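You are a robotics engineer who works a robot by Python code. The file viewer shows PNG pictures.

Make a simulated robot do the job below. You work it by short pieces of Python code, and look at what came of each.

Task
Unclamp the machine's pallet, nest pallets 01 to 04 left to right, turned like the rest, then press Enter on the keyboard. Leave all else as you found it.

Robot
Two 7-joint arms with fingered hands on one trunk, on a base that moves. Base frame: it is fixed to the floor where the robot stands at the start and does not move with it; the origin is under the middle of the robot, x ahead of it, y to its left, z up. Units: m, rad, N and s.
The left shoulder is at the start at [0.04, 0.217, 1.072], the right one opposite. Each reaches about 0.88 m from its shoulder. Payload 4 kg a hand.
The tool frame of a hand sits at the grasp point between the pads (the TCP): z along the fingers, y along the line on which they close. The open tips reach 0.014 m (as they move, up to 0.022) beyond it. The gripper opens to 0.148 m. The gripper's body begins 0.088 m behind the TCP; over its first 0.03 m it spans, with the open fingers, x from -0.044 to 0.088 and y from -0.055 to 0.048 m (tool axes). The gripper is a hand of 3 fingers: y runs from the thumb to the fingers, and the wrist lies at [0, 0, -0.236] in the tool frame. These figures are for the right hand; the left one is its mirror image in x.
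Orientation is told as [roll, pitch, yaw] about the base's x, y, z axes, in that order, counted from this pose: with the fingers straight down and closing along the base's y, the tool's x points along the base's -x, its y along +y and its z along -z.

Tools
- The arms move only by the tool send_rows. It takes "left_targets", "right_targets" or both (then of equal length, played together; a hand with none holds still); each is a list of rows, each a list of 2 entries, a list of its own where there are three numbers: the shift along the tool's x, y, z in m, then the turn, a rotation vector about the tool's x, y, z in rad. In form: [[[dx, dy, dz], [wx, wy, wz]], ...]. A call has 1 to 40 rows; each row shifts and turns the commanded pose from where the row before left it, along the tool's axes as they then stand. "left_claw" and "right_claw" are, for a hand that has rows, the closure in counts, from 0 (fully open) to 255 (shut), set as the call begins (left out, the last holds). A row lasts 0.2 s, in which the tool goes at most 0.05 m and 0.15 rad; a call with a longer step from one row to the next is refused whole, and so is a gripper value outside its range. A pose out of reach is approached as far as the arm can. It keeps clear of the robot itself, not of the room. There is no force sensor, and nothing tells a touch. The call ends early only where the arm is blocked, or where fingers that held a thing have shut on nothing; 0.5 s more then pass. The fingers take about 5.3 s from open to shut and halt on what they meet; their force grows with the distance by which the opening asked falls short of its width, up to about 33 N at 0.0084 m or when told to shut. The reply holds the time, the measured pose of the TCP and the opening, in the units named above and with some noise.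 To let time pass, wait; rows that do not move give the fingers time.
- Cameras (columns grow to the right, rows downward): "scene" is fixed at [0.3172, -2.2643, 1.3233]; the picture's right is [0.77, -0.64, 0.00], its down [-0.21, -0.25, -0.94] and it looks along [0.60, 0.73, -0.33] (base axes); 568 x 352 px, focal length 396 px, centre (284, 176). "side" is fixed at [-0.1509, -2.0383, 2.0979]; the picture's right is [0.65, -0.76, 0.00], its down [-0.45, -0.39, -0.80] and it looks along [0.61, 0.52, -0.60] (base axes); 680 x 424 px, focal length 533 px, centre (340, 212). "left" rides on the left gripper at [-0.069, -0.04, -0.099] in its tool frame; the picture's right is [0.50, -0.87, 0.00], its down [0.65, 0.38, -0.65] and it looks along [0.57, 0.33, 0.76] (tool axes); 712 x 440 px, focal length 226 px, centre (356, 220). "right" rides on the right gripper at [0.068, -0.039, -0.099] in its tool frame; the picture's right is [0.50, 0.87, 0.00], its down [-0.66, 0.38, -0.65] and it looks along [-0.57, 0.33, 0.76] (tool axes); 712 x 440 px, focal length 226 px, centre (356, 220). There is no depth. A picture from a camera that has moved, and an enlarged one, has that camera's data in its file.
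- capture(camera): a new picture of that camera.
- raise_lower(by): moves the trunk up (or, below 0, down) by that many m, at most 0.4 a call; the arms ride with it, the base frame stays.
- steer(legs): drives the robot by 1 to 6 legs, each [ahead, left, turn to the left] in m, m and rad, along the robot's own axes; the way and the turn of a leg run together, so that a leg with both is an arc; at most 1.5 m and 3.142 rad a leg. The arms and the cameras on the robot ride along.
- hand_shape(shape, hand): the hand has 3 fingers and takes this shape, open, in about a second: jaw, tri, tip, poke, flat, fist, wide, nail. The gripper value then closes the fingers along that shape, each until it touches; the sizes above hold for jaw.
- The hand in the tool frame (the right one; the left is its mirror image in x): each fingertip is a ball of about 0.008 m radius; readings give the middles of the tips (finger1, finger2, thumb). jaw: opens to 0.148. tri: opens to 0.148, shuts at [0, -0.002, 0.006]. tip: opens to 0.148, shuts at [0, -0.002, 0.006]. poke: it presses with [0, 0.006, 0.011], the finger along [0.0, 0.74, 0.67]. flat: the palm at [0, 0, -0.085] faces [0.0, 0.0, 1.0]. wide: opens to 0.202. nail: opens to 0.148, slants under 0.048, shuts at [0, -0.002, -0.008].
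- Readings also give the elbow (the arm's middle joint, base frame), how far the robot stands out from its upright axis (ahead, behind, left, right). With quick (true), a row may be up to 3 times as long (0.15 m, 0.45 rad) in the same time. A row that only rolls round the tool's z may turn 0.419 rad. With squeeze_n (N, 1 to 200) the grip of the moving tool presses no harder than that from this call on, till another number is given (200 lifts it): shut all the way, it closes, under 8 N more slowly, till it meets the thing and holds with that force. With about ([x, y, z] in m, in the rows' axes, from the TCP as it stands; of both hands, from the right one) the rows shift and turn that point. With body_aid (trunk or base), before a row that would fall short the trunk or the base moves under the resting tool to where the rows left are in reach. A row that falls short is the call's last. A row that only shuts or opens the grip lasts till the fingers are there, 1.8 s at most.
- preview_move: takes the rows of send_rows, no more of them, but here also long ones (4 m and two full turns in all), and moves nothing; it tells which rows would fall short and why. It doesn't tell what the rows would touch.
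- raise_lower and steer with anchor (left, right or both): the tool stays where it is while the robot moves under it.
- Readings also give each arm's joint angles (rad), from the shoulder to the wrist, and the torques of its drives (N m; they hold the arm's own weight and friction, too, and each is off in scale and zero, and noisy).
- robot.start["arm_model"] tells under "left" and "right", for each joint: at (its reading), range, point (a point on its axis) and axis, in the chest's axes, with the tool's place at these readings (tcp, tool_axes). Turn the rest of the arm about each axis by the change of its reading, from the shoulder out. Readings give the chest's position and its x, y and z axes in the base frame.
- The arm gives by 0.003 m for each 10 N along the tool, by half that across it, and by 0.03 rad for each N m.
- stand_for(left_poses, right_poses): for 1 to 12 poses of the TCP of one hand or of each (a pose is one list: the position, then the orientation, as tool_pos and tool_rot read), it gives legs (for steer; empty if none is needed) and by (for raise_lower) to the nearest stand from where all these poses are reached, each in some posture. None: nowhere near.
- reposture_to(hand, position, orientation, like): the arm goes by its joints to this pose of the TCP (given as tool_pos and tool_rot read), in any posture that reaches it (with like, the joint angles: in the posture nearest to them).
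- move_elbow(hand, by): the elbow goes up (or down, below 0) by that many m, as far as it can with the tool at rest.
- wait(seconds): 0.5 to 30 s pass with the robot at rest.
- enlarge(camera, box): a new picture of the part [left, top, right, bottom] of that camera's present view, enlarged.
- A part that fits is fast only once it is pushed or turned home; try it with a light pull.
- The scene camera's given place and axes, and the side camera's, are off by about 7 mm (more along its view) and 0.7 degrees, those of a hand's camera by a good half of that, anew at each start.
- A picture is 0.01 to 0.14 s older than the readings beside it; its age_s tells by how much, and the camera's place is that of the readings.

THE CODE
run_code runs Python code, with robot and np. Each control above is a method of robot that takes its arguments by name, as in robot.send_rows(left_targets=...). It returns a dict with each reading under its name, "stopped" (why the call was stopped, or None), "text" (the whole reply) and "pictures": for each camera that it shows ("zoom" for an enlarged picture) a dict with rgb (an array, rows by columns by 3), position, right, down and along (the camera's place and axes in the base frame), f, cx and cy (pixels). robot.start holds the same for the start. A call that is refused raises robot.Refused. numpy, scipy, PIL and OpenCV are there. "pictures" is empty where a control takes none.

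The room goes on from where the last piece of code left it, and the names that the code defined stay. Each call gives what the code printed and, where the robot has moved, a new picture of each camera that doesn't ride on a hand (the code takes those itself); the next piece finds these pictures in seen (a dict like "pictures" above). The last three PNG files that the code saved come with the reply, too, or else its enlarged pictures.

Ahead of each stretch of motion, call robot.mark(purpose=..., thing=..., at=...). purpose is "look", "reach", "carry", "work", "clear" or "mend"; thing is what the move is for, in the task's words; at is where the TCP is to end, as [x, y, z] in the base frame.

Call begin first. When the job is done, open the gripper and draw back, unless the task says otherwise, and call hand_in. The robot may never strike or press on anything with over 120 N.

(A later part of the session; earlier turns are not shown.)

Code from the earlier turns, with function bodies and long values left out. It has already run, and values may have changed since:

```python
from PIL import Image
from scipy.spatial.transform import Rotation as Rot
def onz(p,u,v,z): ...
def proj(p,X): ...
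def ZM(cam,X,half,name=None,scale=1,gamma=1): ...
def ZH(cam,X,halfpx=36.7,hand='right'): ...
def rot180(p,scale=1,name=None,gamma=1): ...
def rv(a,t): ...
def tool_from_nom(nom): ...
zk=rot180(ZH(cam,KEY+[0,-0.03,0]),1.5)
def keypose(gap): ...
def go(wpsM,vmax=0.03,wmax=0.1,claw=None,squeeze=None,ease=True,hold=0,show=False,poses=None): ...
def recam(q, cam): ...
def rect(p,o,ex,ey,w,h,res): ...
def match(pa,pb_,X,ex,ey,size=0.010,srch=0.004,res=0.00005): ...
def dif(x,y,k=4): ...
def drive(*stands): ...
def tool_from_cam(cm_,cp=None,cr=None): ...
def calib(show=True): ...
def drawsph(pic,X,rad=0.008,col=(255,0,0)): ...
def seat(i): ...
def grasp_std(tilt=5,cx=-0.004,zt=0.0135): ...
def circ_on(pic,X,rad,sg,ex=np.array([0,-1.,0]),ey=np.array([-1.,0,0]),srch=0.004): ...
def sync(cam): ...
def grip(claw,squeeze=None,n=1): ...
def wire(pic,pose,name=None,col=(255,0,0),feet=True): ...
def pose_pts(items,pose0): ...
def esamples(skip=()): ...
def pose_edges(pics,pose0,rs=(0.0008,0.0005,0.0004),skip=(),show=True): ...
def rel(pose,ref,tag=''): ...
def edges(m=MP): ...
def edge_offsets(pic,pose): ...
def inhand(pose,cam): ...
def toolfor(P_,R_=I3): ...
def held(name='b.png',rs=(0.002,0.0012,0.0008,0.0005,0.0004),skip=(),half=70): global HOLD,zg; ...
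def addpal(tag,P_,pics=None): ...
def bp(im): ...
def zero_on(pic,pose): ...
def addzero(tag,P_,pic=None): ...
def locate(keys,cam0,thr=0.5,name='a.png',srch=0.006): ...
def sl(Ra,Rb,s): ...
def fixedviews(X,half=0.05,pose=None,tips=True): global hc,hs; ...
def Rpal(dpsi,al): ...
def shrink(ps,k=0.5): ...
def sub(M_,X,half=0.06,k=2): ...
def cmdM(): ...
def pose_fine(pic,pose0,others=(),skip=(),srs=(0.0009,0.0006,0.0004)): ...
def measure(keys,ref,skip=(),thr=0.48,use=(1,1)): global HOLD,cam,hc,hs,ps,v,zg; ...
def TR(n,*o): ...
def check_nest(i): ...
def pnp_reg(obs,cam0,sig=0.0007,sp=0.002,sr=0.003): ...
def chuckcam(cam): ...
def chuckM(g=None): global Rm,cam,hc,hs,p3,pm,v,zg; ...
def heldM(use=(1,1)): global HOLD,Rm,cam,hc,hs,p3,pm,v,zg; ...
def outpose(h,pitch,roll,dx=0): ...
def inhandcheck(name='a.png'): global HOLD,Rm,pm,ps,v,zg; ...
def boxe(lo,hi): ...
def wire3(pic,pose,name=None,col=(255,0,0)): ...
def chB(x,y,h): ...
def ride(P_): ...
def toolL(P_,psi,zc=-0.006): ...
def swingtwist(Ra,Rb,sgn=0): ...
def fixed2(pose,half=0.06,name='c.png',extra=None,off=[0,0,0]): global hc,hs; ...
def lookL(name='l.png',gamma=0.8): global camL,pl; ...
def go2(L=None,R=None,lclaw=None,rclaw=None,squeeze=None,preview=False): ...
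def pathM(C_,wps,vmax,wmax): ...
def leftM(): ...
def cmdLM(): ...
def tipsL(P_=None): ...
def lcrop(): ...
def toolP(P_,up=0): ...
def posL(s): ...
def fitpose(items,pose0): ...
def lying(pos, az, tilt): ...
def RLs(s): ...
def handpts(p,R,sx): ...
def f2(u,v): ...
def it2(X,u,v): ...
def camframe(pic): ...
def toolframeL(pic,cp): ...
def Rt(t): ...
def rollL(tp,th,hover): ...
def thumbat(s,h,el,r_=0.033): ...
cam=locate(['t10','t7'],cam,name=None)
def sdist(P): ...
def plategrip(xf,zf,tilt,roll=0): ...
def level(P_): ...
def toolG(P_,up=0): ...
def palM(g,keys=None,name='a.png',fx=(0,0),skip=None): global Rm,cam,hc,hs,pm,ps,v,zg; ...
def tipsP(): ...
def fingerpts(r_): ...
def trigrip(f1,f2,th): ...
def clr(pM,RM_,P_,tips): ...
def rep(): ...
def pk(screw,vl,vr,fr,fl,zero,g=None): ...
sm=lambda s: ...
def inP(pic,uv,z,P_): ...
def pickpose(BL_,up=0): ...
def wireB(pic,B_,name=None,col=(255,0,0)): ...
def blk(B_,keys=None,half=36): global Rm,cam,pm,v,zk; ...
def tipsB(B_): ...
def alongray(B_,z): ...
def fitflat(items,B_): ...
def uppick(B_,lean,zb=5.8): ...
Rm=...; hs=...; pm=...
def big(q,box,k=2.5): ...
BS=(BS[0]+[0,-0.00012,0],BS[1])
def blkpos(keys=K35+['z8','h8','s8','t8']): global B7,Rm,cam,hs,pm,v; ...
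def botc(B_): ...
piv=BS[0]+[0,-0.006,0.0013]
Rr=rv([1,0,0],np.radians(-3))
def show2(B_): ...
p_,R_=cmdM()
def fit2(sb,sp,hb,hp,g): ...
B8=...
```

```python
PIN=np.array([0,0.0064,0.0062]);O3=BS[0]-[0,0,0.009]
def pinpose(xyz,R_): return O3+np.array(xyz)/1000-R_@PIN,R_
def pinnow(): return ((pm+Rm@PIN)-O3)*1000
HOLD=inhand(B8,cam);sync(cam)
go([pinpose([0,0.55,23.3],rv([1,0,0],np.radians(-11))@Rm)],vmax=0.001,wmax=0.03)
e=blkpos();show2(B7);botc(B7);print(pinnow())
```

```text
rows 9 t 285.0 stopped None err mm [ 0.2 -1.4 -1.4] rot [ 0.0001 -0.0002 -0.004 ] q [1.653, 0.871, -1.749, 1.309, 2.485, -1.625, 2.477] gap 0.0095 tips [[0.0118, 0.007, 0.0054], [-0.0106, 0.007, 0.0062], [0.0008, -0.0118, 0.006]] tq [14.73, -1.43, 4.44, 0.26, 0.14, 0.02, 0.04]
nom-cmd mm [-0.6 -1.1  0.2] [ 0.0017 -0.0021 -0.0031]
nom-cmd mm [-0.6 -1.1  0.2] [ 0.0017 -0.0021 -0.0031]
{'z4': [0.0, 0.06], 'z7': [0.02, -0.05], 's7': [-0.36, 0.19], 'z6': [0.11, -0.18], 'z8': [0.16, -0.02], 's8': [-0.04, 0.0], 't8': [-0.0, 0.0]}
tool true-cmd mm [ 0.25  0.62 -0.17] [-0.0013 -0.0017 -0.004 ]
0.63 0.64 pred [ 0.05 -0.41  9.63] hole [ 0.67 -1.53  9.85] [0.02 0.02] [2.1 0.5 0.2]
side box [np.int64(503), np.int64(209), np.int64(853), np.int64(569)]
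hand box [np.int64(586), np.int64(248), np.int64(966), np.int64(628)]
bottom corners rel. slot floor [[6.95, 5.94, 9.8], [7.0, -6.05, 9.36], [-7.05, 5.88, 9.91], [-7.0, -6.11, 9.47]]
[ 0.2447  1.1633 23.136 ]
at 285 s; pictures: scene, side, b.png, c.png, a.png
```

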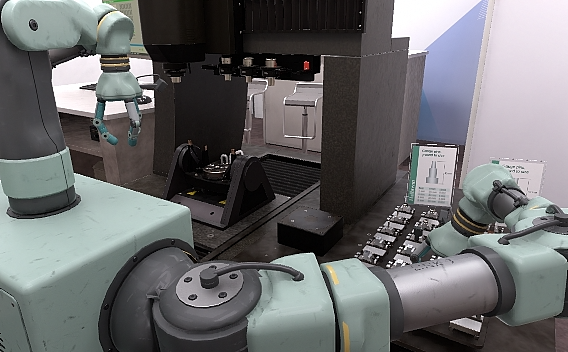

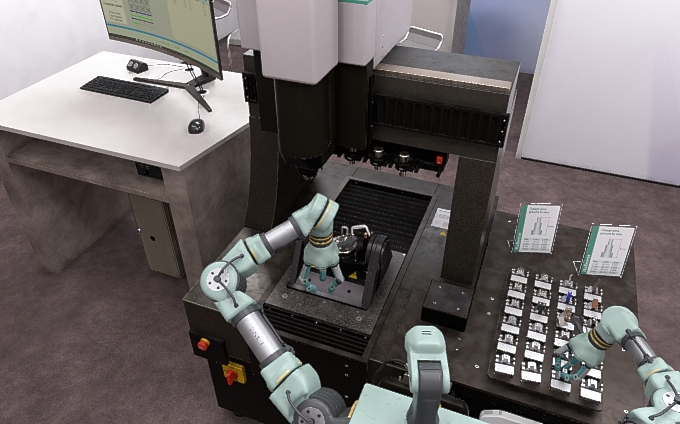

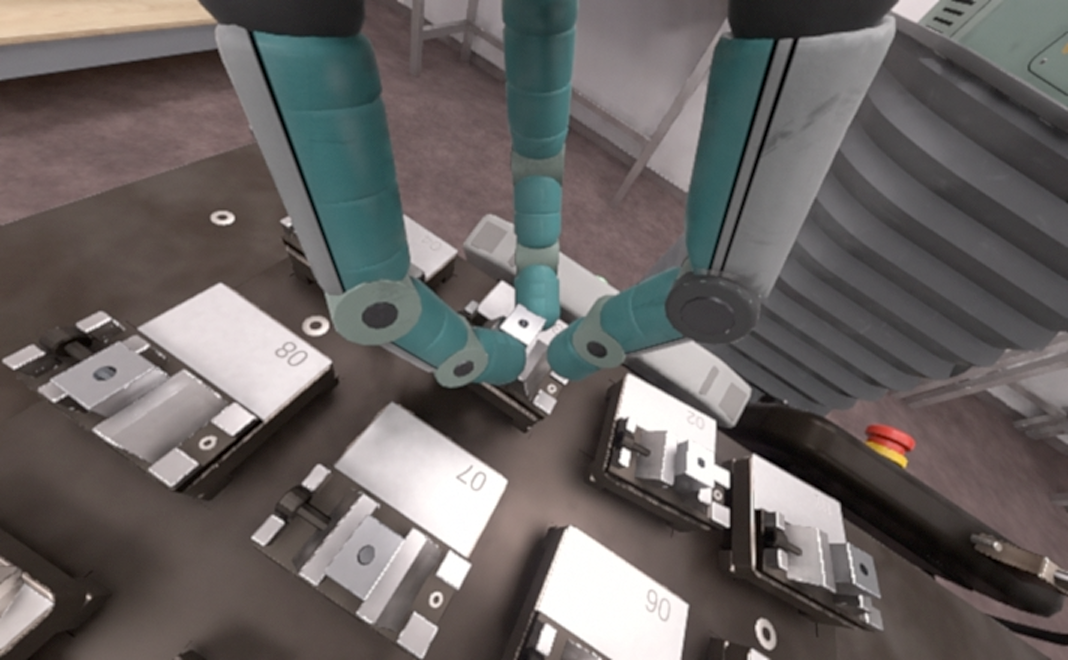

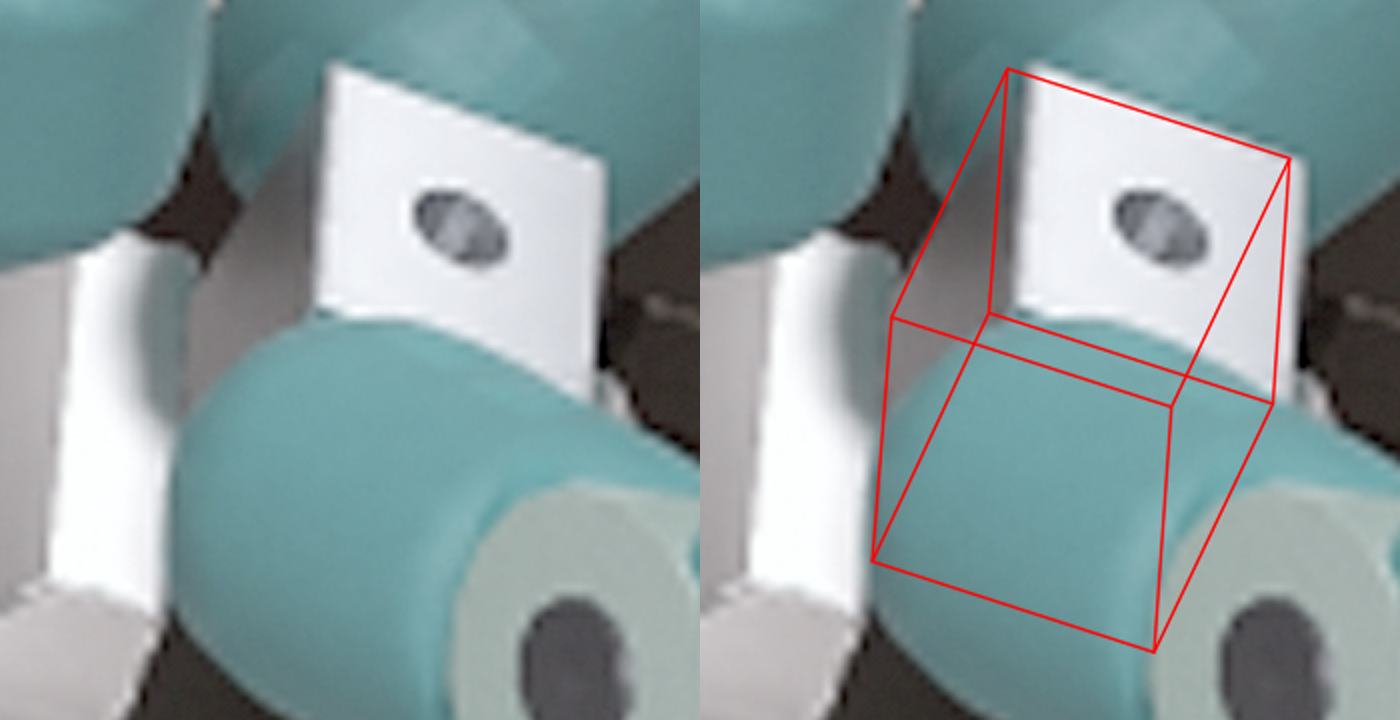

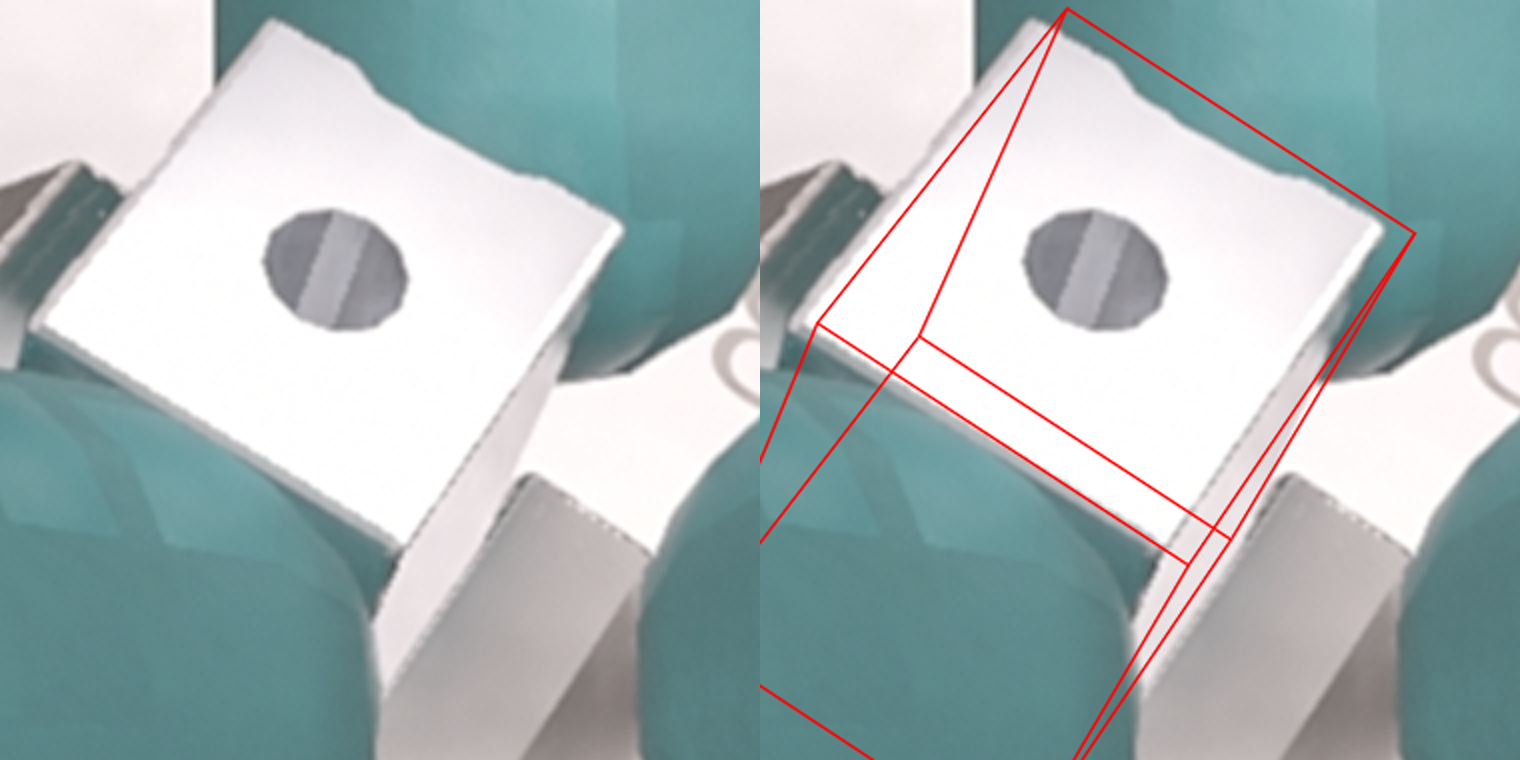

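```python
B8=fit2((503,209),[((7,6,9),(331,58)),((7,-6,9),(610,158)),((-7,6,9),(313,305)),((0,0,9),(461,229)),((7,6,-9),(190,294)),((-7,-6,9),(594,404))],(586,248),[((-7,-6,9),(271,13)),((7,-6,9),(25,323)),((7,6,9),(398,561)),((-7,6,9),(629,228)),((0,0,9),(336,270)),((-7,6,-9),(493,517))],B7)
show2(B8)
zq=rot180(ZH(cam,O3+[0,0.004,0.014],20),2,'b.png',1.0)
```

```text
res [-0. -0. -1.  0. -0. -3. -0.  0. -1.  3. -1. -1.  2. -2. -2.  1.  0. -4.  1. -5. -1.  0. -6. 13. -0.  0. -1.  0.]
[ 0.509  -0.6297  9.8323] [5.851  1.0122 0.1443] [[11.4, 1.1, 4.4], [-11.0, 2.0, 4.2], [1.1, 19.7, 8.8]]
bottom corners rel. slot floor [[7.34, 6.28, 10.36], [7.35, -5.65, 9.14], [-6.66, 6.24, 10.62], [-6.64, -5.7, 9.4]]
side box [np.int64(506), np.int64(204), np.int64(856), np.int64(564)]
hand box [np.int64(581), np.int64(249), np.int64(961), np.int64(629)]
at 285 s; pictures: c.png, a.png, b.png
```

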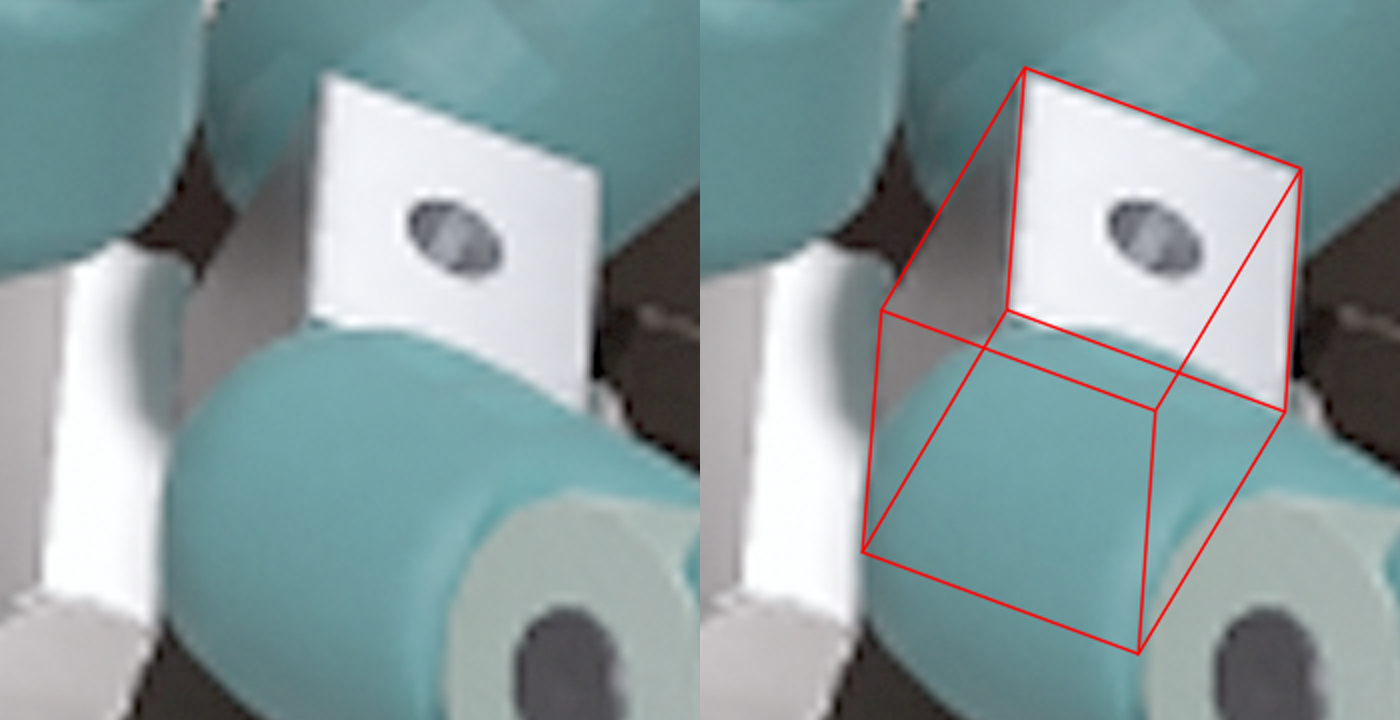

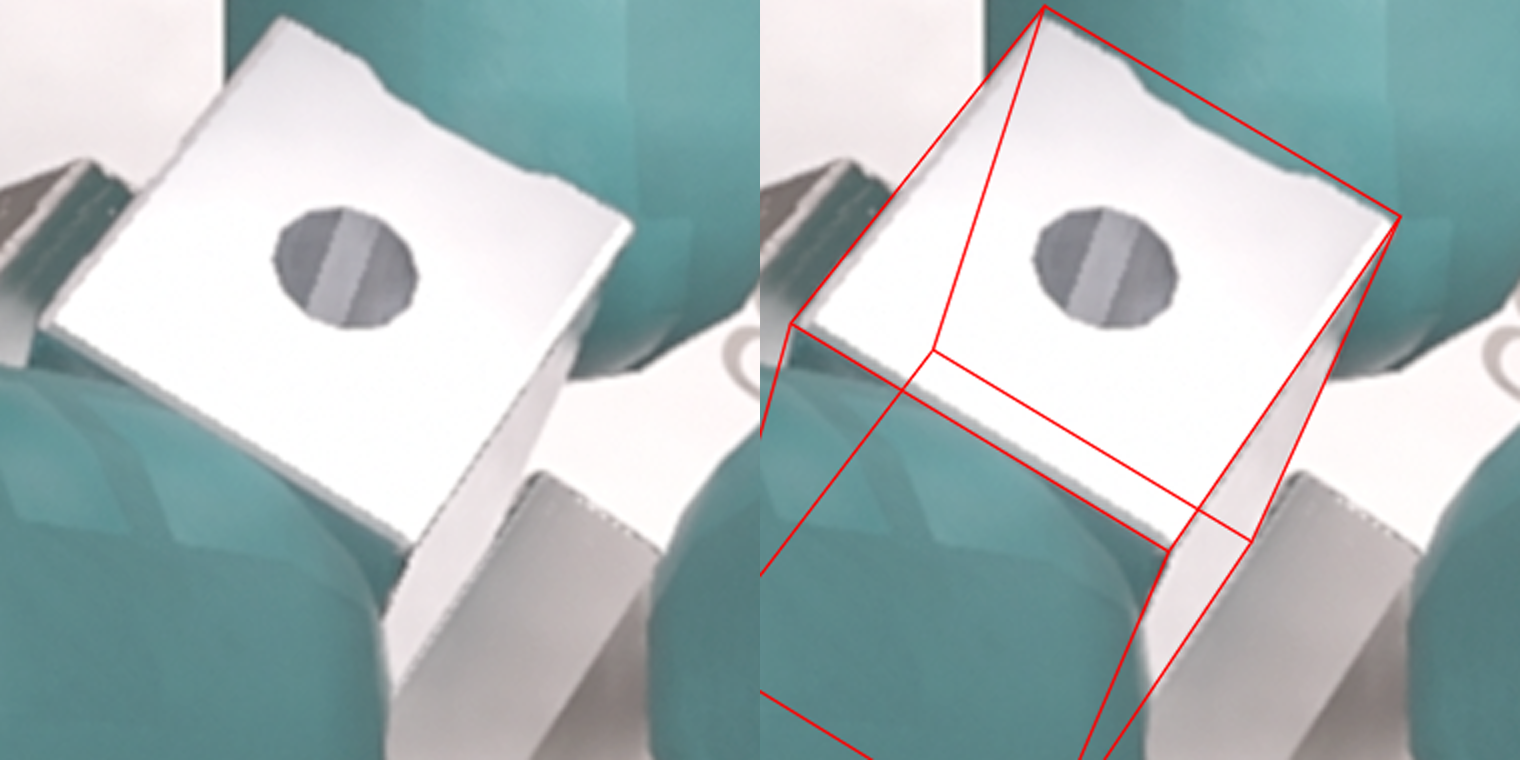

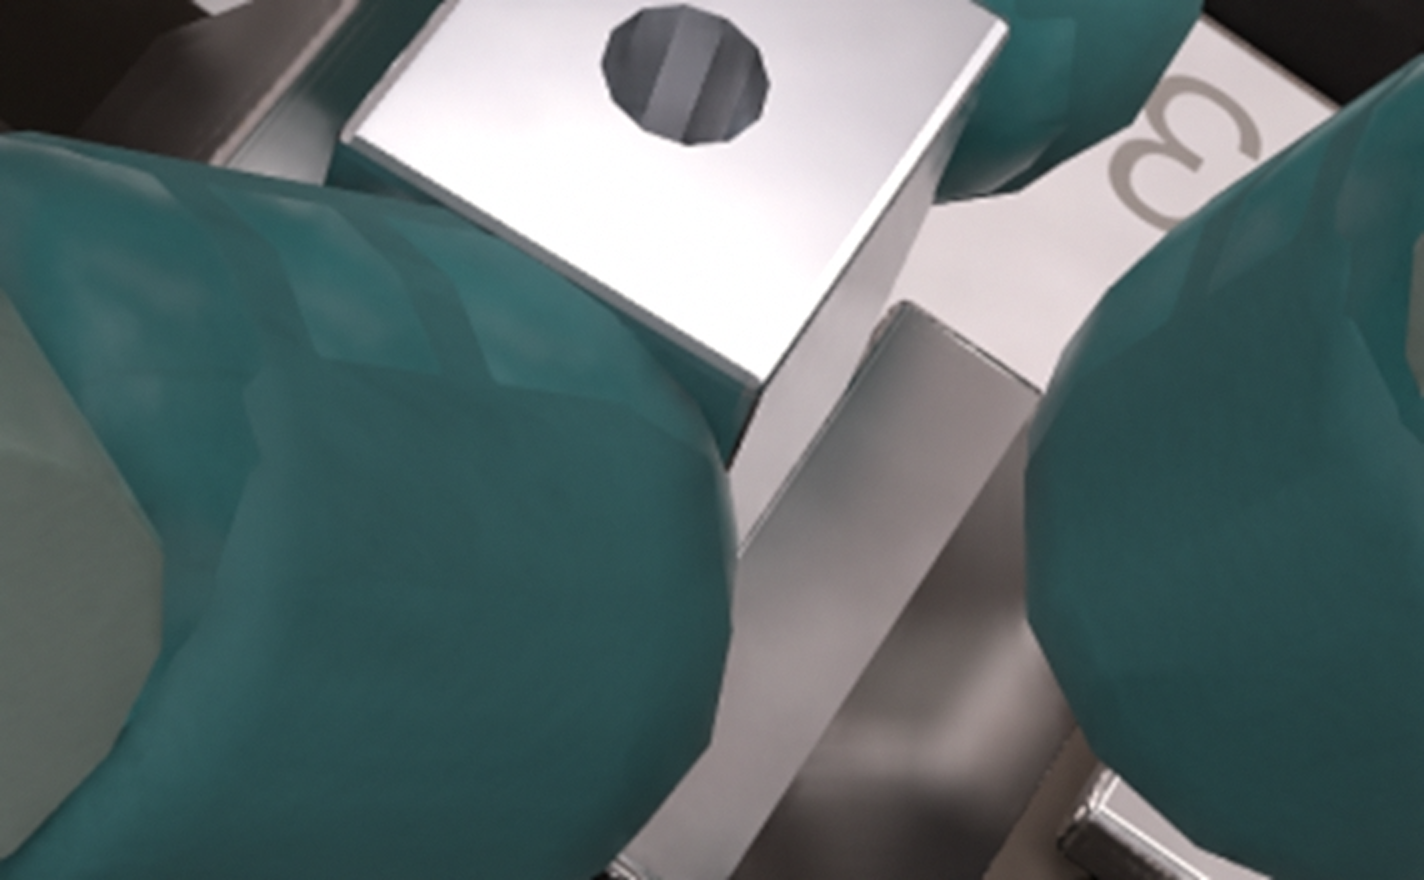

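```python
HOLD=inhand(B8,cam);sync(cam);pn_=pinnow()
go([pinpose(pn_+[-0.1,0.3,-0.7],rv([1,0,0],np.radians(-3.5))@Rm),pinpose(pn_+[-0.3,0.6,-3.0],rv([1,0,0],np.radians(-6))@Rm)],vmax=0.001,wmax=0.025)
e=blkpos();show2(B7);botc(B7);print(pinnow())
zq=rot180(ZH(cam,O3+[0,0.004,0.014],20),2,'b.png',1.0)
```

```text
rows 8 t 286.7 stopped None err mm [ 0.2 -0.9  1.6] rot [-0.0001 -0.0057  0.001 ] q [1.689, 0.84, -1.791, 1.356, 2.407, -1.634, 2.566] gap 0.0094 tips [[0.0118, 0.007, 0.0054], [-0.0124, 0.007, 0.0056], [0.0008, -0.0118, 0.006]] tq [13.04, -2.18, 3.36, 0.05, 0.16, 0.14, 0.05]
nom-cmd mm [-0.8  0.6  2.5] [ 0.0002 -0.0026  0.0026]
nom-cmd mm [-0.8  0.6  2.5] [ 0.0002 -0.0026  0.0026]
{'z4': [0.02, 0.01], 'z7': [0.01, -0.03], 's7': [-0.33, 0.21], 'z6': [0.08, -0.18], 'z8': [0.14, -0.0], 'h8': [0.06, -0.05], 's8': [-0.04, 0.07], 't8': [-0.02, -0.02]}
tool true-cmd mm [0.67 0.72 2.46] [-0.0004 -0.0032  0.0025]
0.64 0.66 pred [0.93 0.25 9.5 ] hole [ 0.46 -0.04 10.2 ] [0.16 0.16] [-0.2  0.8  0.2]
side box [np.int64(503), np.int64(209), np.int64(853), np.int64(569)]
hand box [np.int64(562), np.int64(238), np.int64(942), np.int64(618)]
bottom corners rel. slot floor [[7.77, 6.25, 9.38], [7.82, -5.75, 9.42], [-6.23, 6.2, 9.58], [-6.18, -5.8, 9.62]]
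[ 0.6461  2.4796 22.5913]
at 287 s; pictures: scene, side, c.png, a.png, b.png
```

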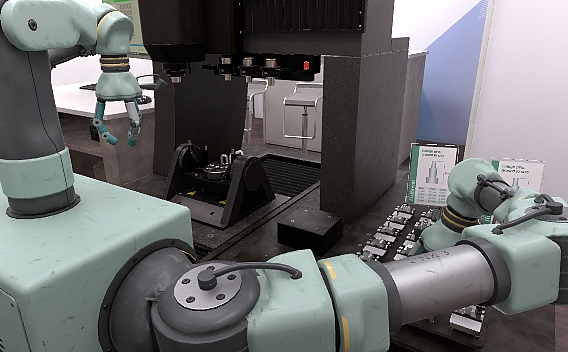

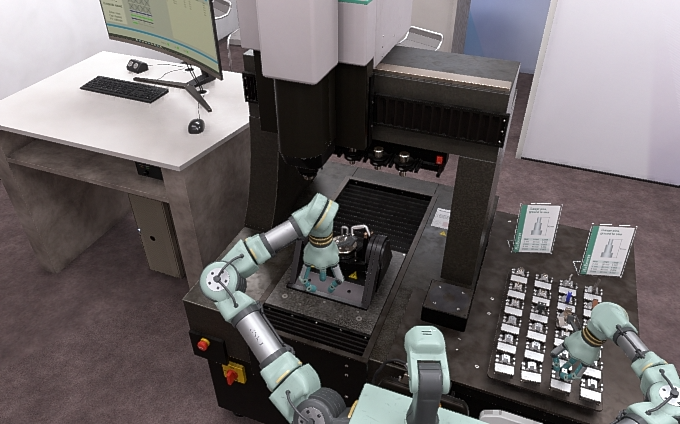

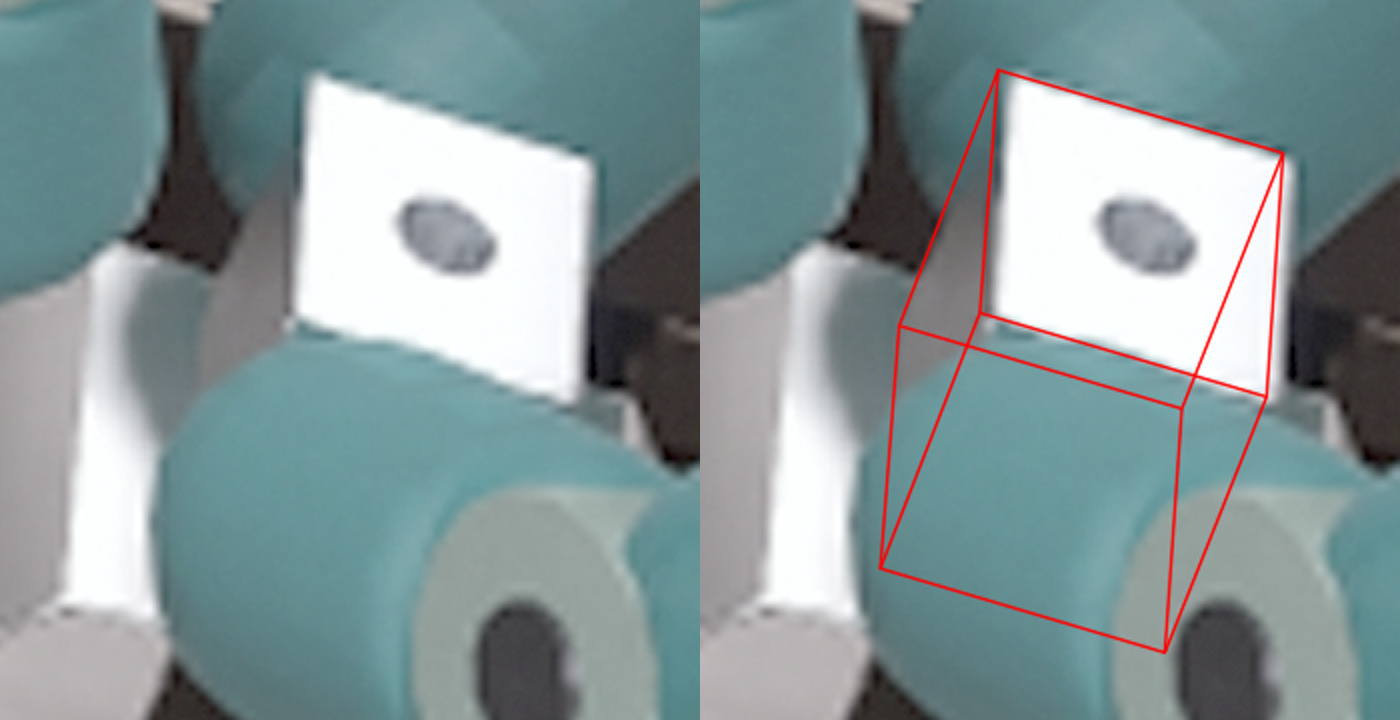

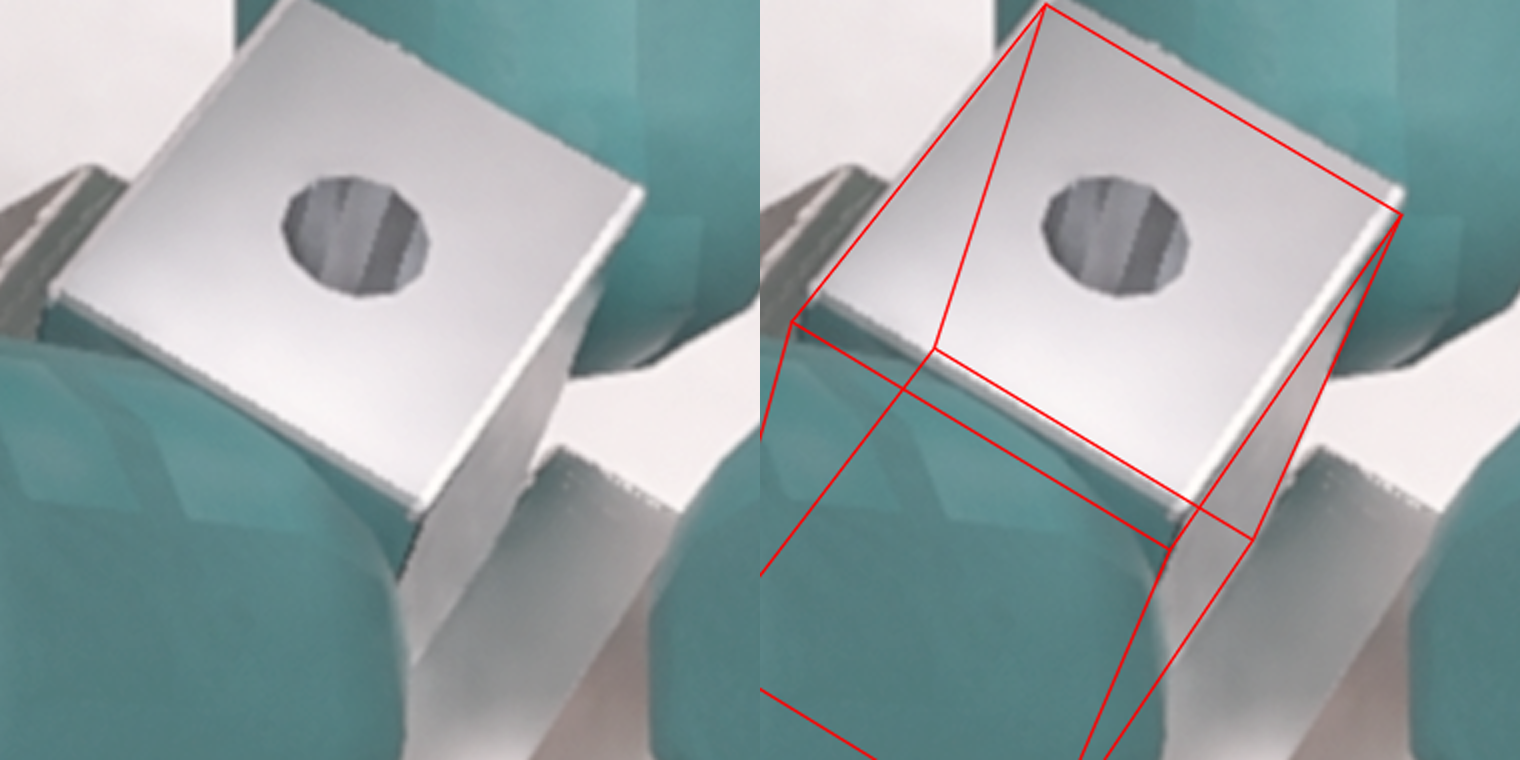

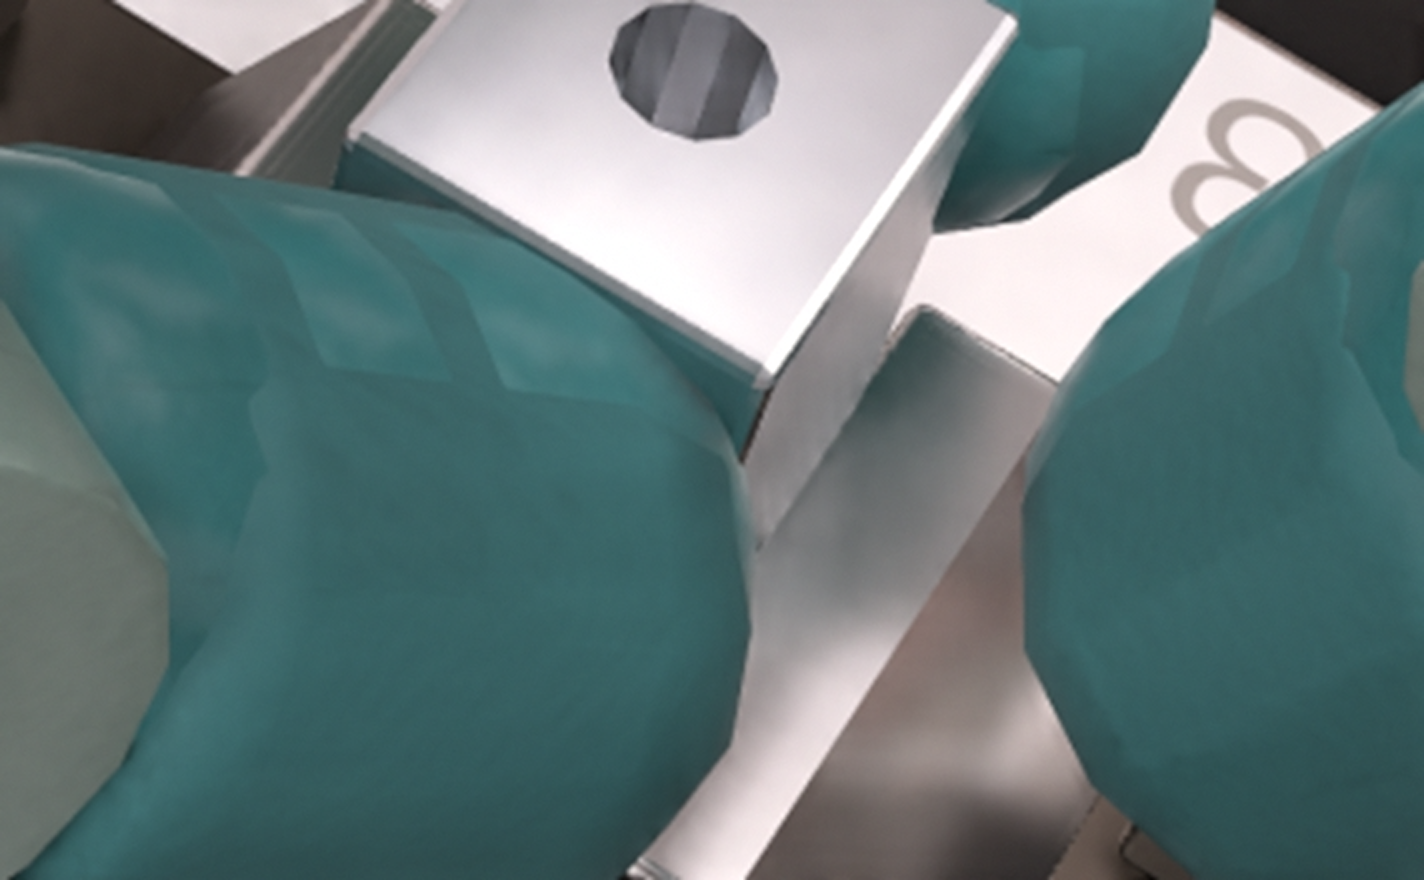

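```python
B8=fit2((503,209),[((7,6,9),(311,69)),((7,-6,9),(599,158)),((-7,6,9),(291,315)),((0,0,9),(446,236)),((7,6,-9),(200,322)),((-7,-6,9),(581,404))],(562,238),[((7,-6,9),(46,290)),((7,6,9),(422,521)),((-7,6,9),(650,188)),((0,0,9),(356,236)),((-7,6,-9),(510,507))],B7)
def inS(pic,uv,z): return ((onz(pic,*uv,O3[2]+z/1000)-O3)@BS[1]*1000).round(2)
print('left jaw inner',[inS(zq,u,10.1) for u in [(890,336),(912,306),(628,872)]],'outer',[inS(zq,u,10.3) for u in [(1020,462),(750,876)]])
print('block left edge',[inS(zq,u,10.3) for u in [(868,386),(760,548)]])
print('right jaw outer top',[inS(zq,u,10.3) for u in [(392,0),(245,172)]])
zq2=rot180(ZH(cam,O3+[0,0.0,0.008],36),2,'b.png',0.8)
hs2=ZM('side',O3+[0,0,0.01],0.03,'c.png',2,0.8)
```

```text
res [-2.  1. -4. -1. -1. -0. -3. -0.  1.  2. -3. -2. -3.  0. -1. -3.  0. -4. -1. -1. -0.  3. -3. -0. -1. -1.]
[ 0.3152  0.1531 10.1969] [0.7703 0.8938 0.3317] [[12.1, 1.2, 3.7], [-12.1, 2.1, 4.1], [1.8, 20.0, 7.8]]
bottom corners rel. slot floor [[7.14, 6.32, 10.17], [7.21, -5.68, 10.01], [-6.86, 6.23, 10.39], [-6.79, -5.77, 10.23]]
left jaw inner [array([-8.91,  5.98, 10.1 ]), array([-10.23,   6.02,  10.1 ]), array([10.41,  8.29, 10.1 ])] outer [array([-7.33, 11.08, 10.3 ]), array([ 8.7 , 11.05, 10.3 ])]
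block left edge [array([-6.86,  6.29, 10.3 ]), array([-0.28,  6.36, 10.3 ])]
right jaw outer top [array([ -9.89, -11.55,  10.3 ]), array([ -2.07, -11.65,  10.3 ])]
at 287 s; pictures: b.png, c.png
```

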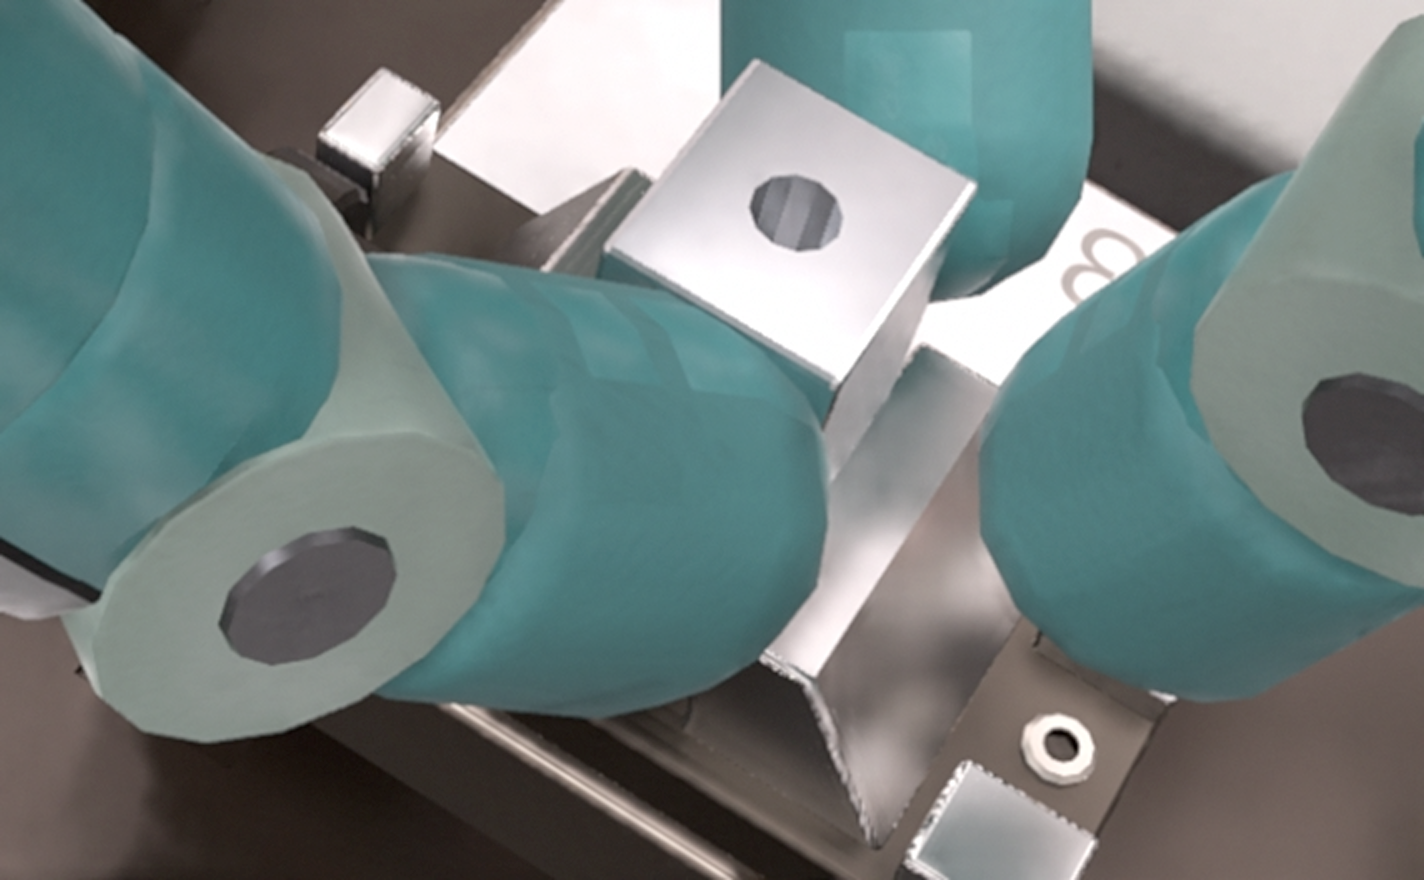

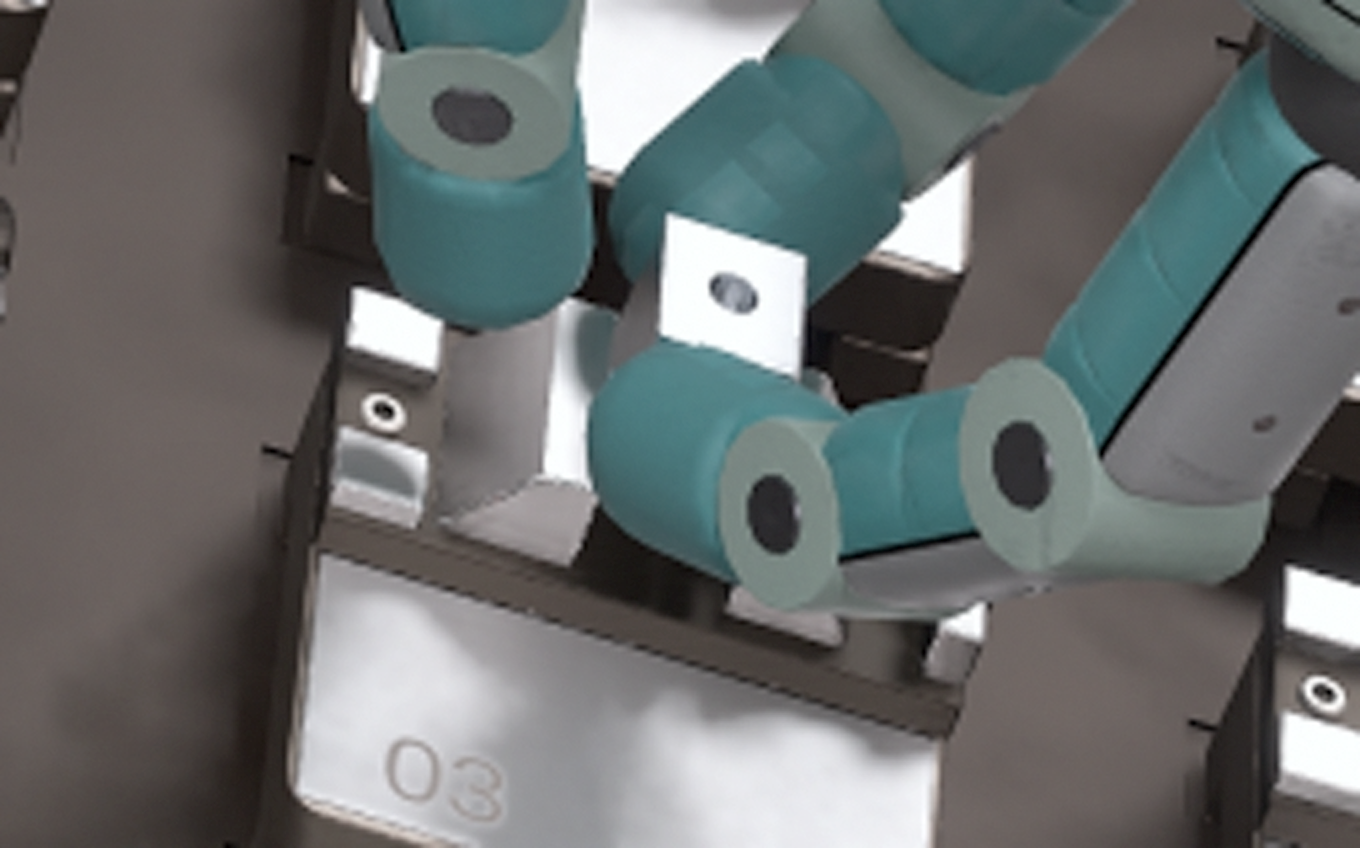

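```python
HOLD=inhand(B8,cam)
p_,R_=cmdM()
go([(p_+[0,-0.0001,0.0033],R_)],vmax=0.0015)
e=blkpos();show2(B7);botc(B7);print(pinnow())
zq=rot180(ZH(cam,O3+[0,0.004,0.014],20),2,'b.png',1.0)
```

```text
rows 5 t 288.2 stopped None err mm [ 0.1 -0.9 -0.3] rot [-0.003  -0.0016  0.0021] q [1.691, 0.838, -1.792, 1.353, 2.41, -1.641, 2.567] gap 0.0091 tips [[0.0118, 0.007, 0.0054], [-0.0124, 0.007, 0.0056], [0.0008, -0.0118, 0.006]] tq [15.48, -1.31, 5.02, -0.56, -0.04, 0.11, 0.02]
nom-cmd mm [ 0.3 -1.   0. ] [-0.0007 -0.0008  0.0017]
nom-cmd mm [ 0.3 -1.   0. ] [-0.0007 -0.0008  0.0017]
{'z4': [-0.02, 0.02], 'z7': [0.02, -0.03], 's7': [-0.31, 0.19], 'z6': [0.08, -0.15], 'z8': [0.1, -0.01], 'h8': [0.06, -0.06], 's8': [-0.04, 0.06], 't8': [0.01, -0.01]}
tool true-cmd mm [1.03 0.72 0.04] [-0.0031 -0.001   0.0034]
0.62 0.66 pred [ 0.66  0.03 11.11] hole [ 1.08  0.07 10.38] [0.04 0.04] [0.6 1.  0.4]
side box [np.int64(504), np.int64(207), np.int64(854), np.int64(567)]
hand box [np.int64(591), np.int64(242), np.int64(971), np.int64(622)]
bottom corners rel. slot floor [[7.46, 6.17, 11.05], [7.54, -5.83, 10.92], [-6.54, 6.08, 11.3], [-6.46, -5.92, 11.17]]
[ 0.9959  2.3614 23.4935]
at 288 s; pictures: scene, side, c.png, a.png, b.png
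```

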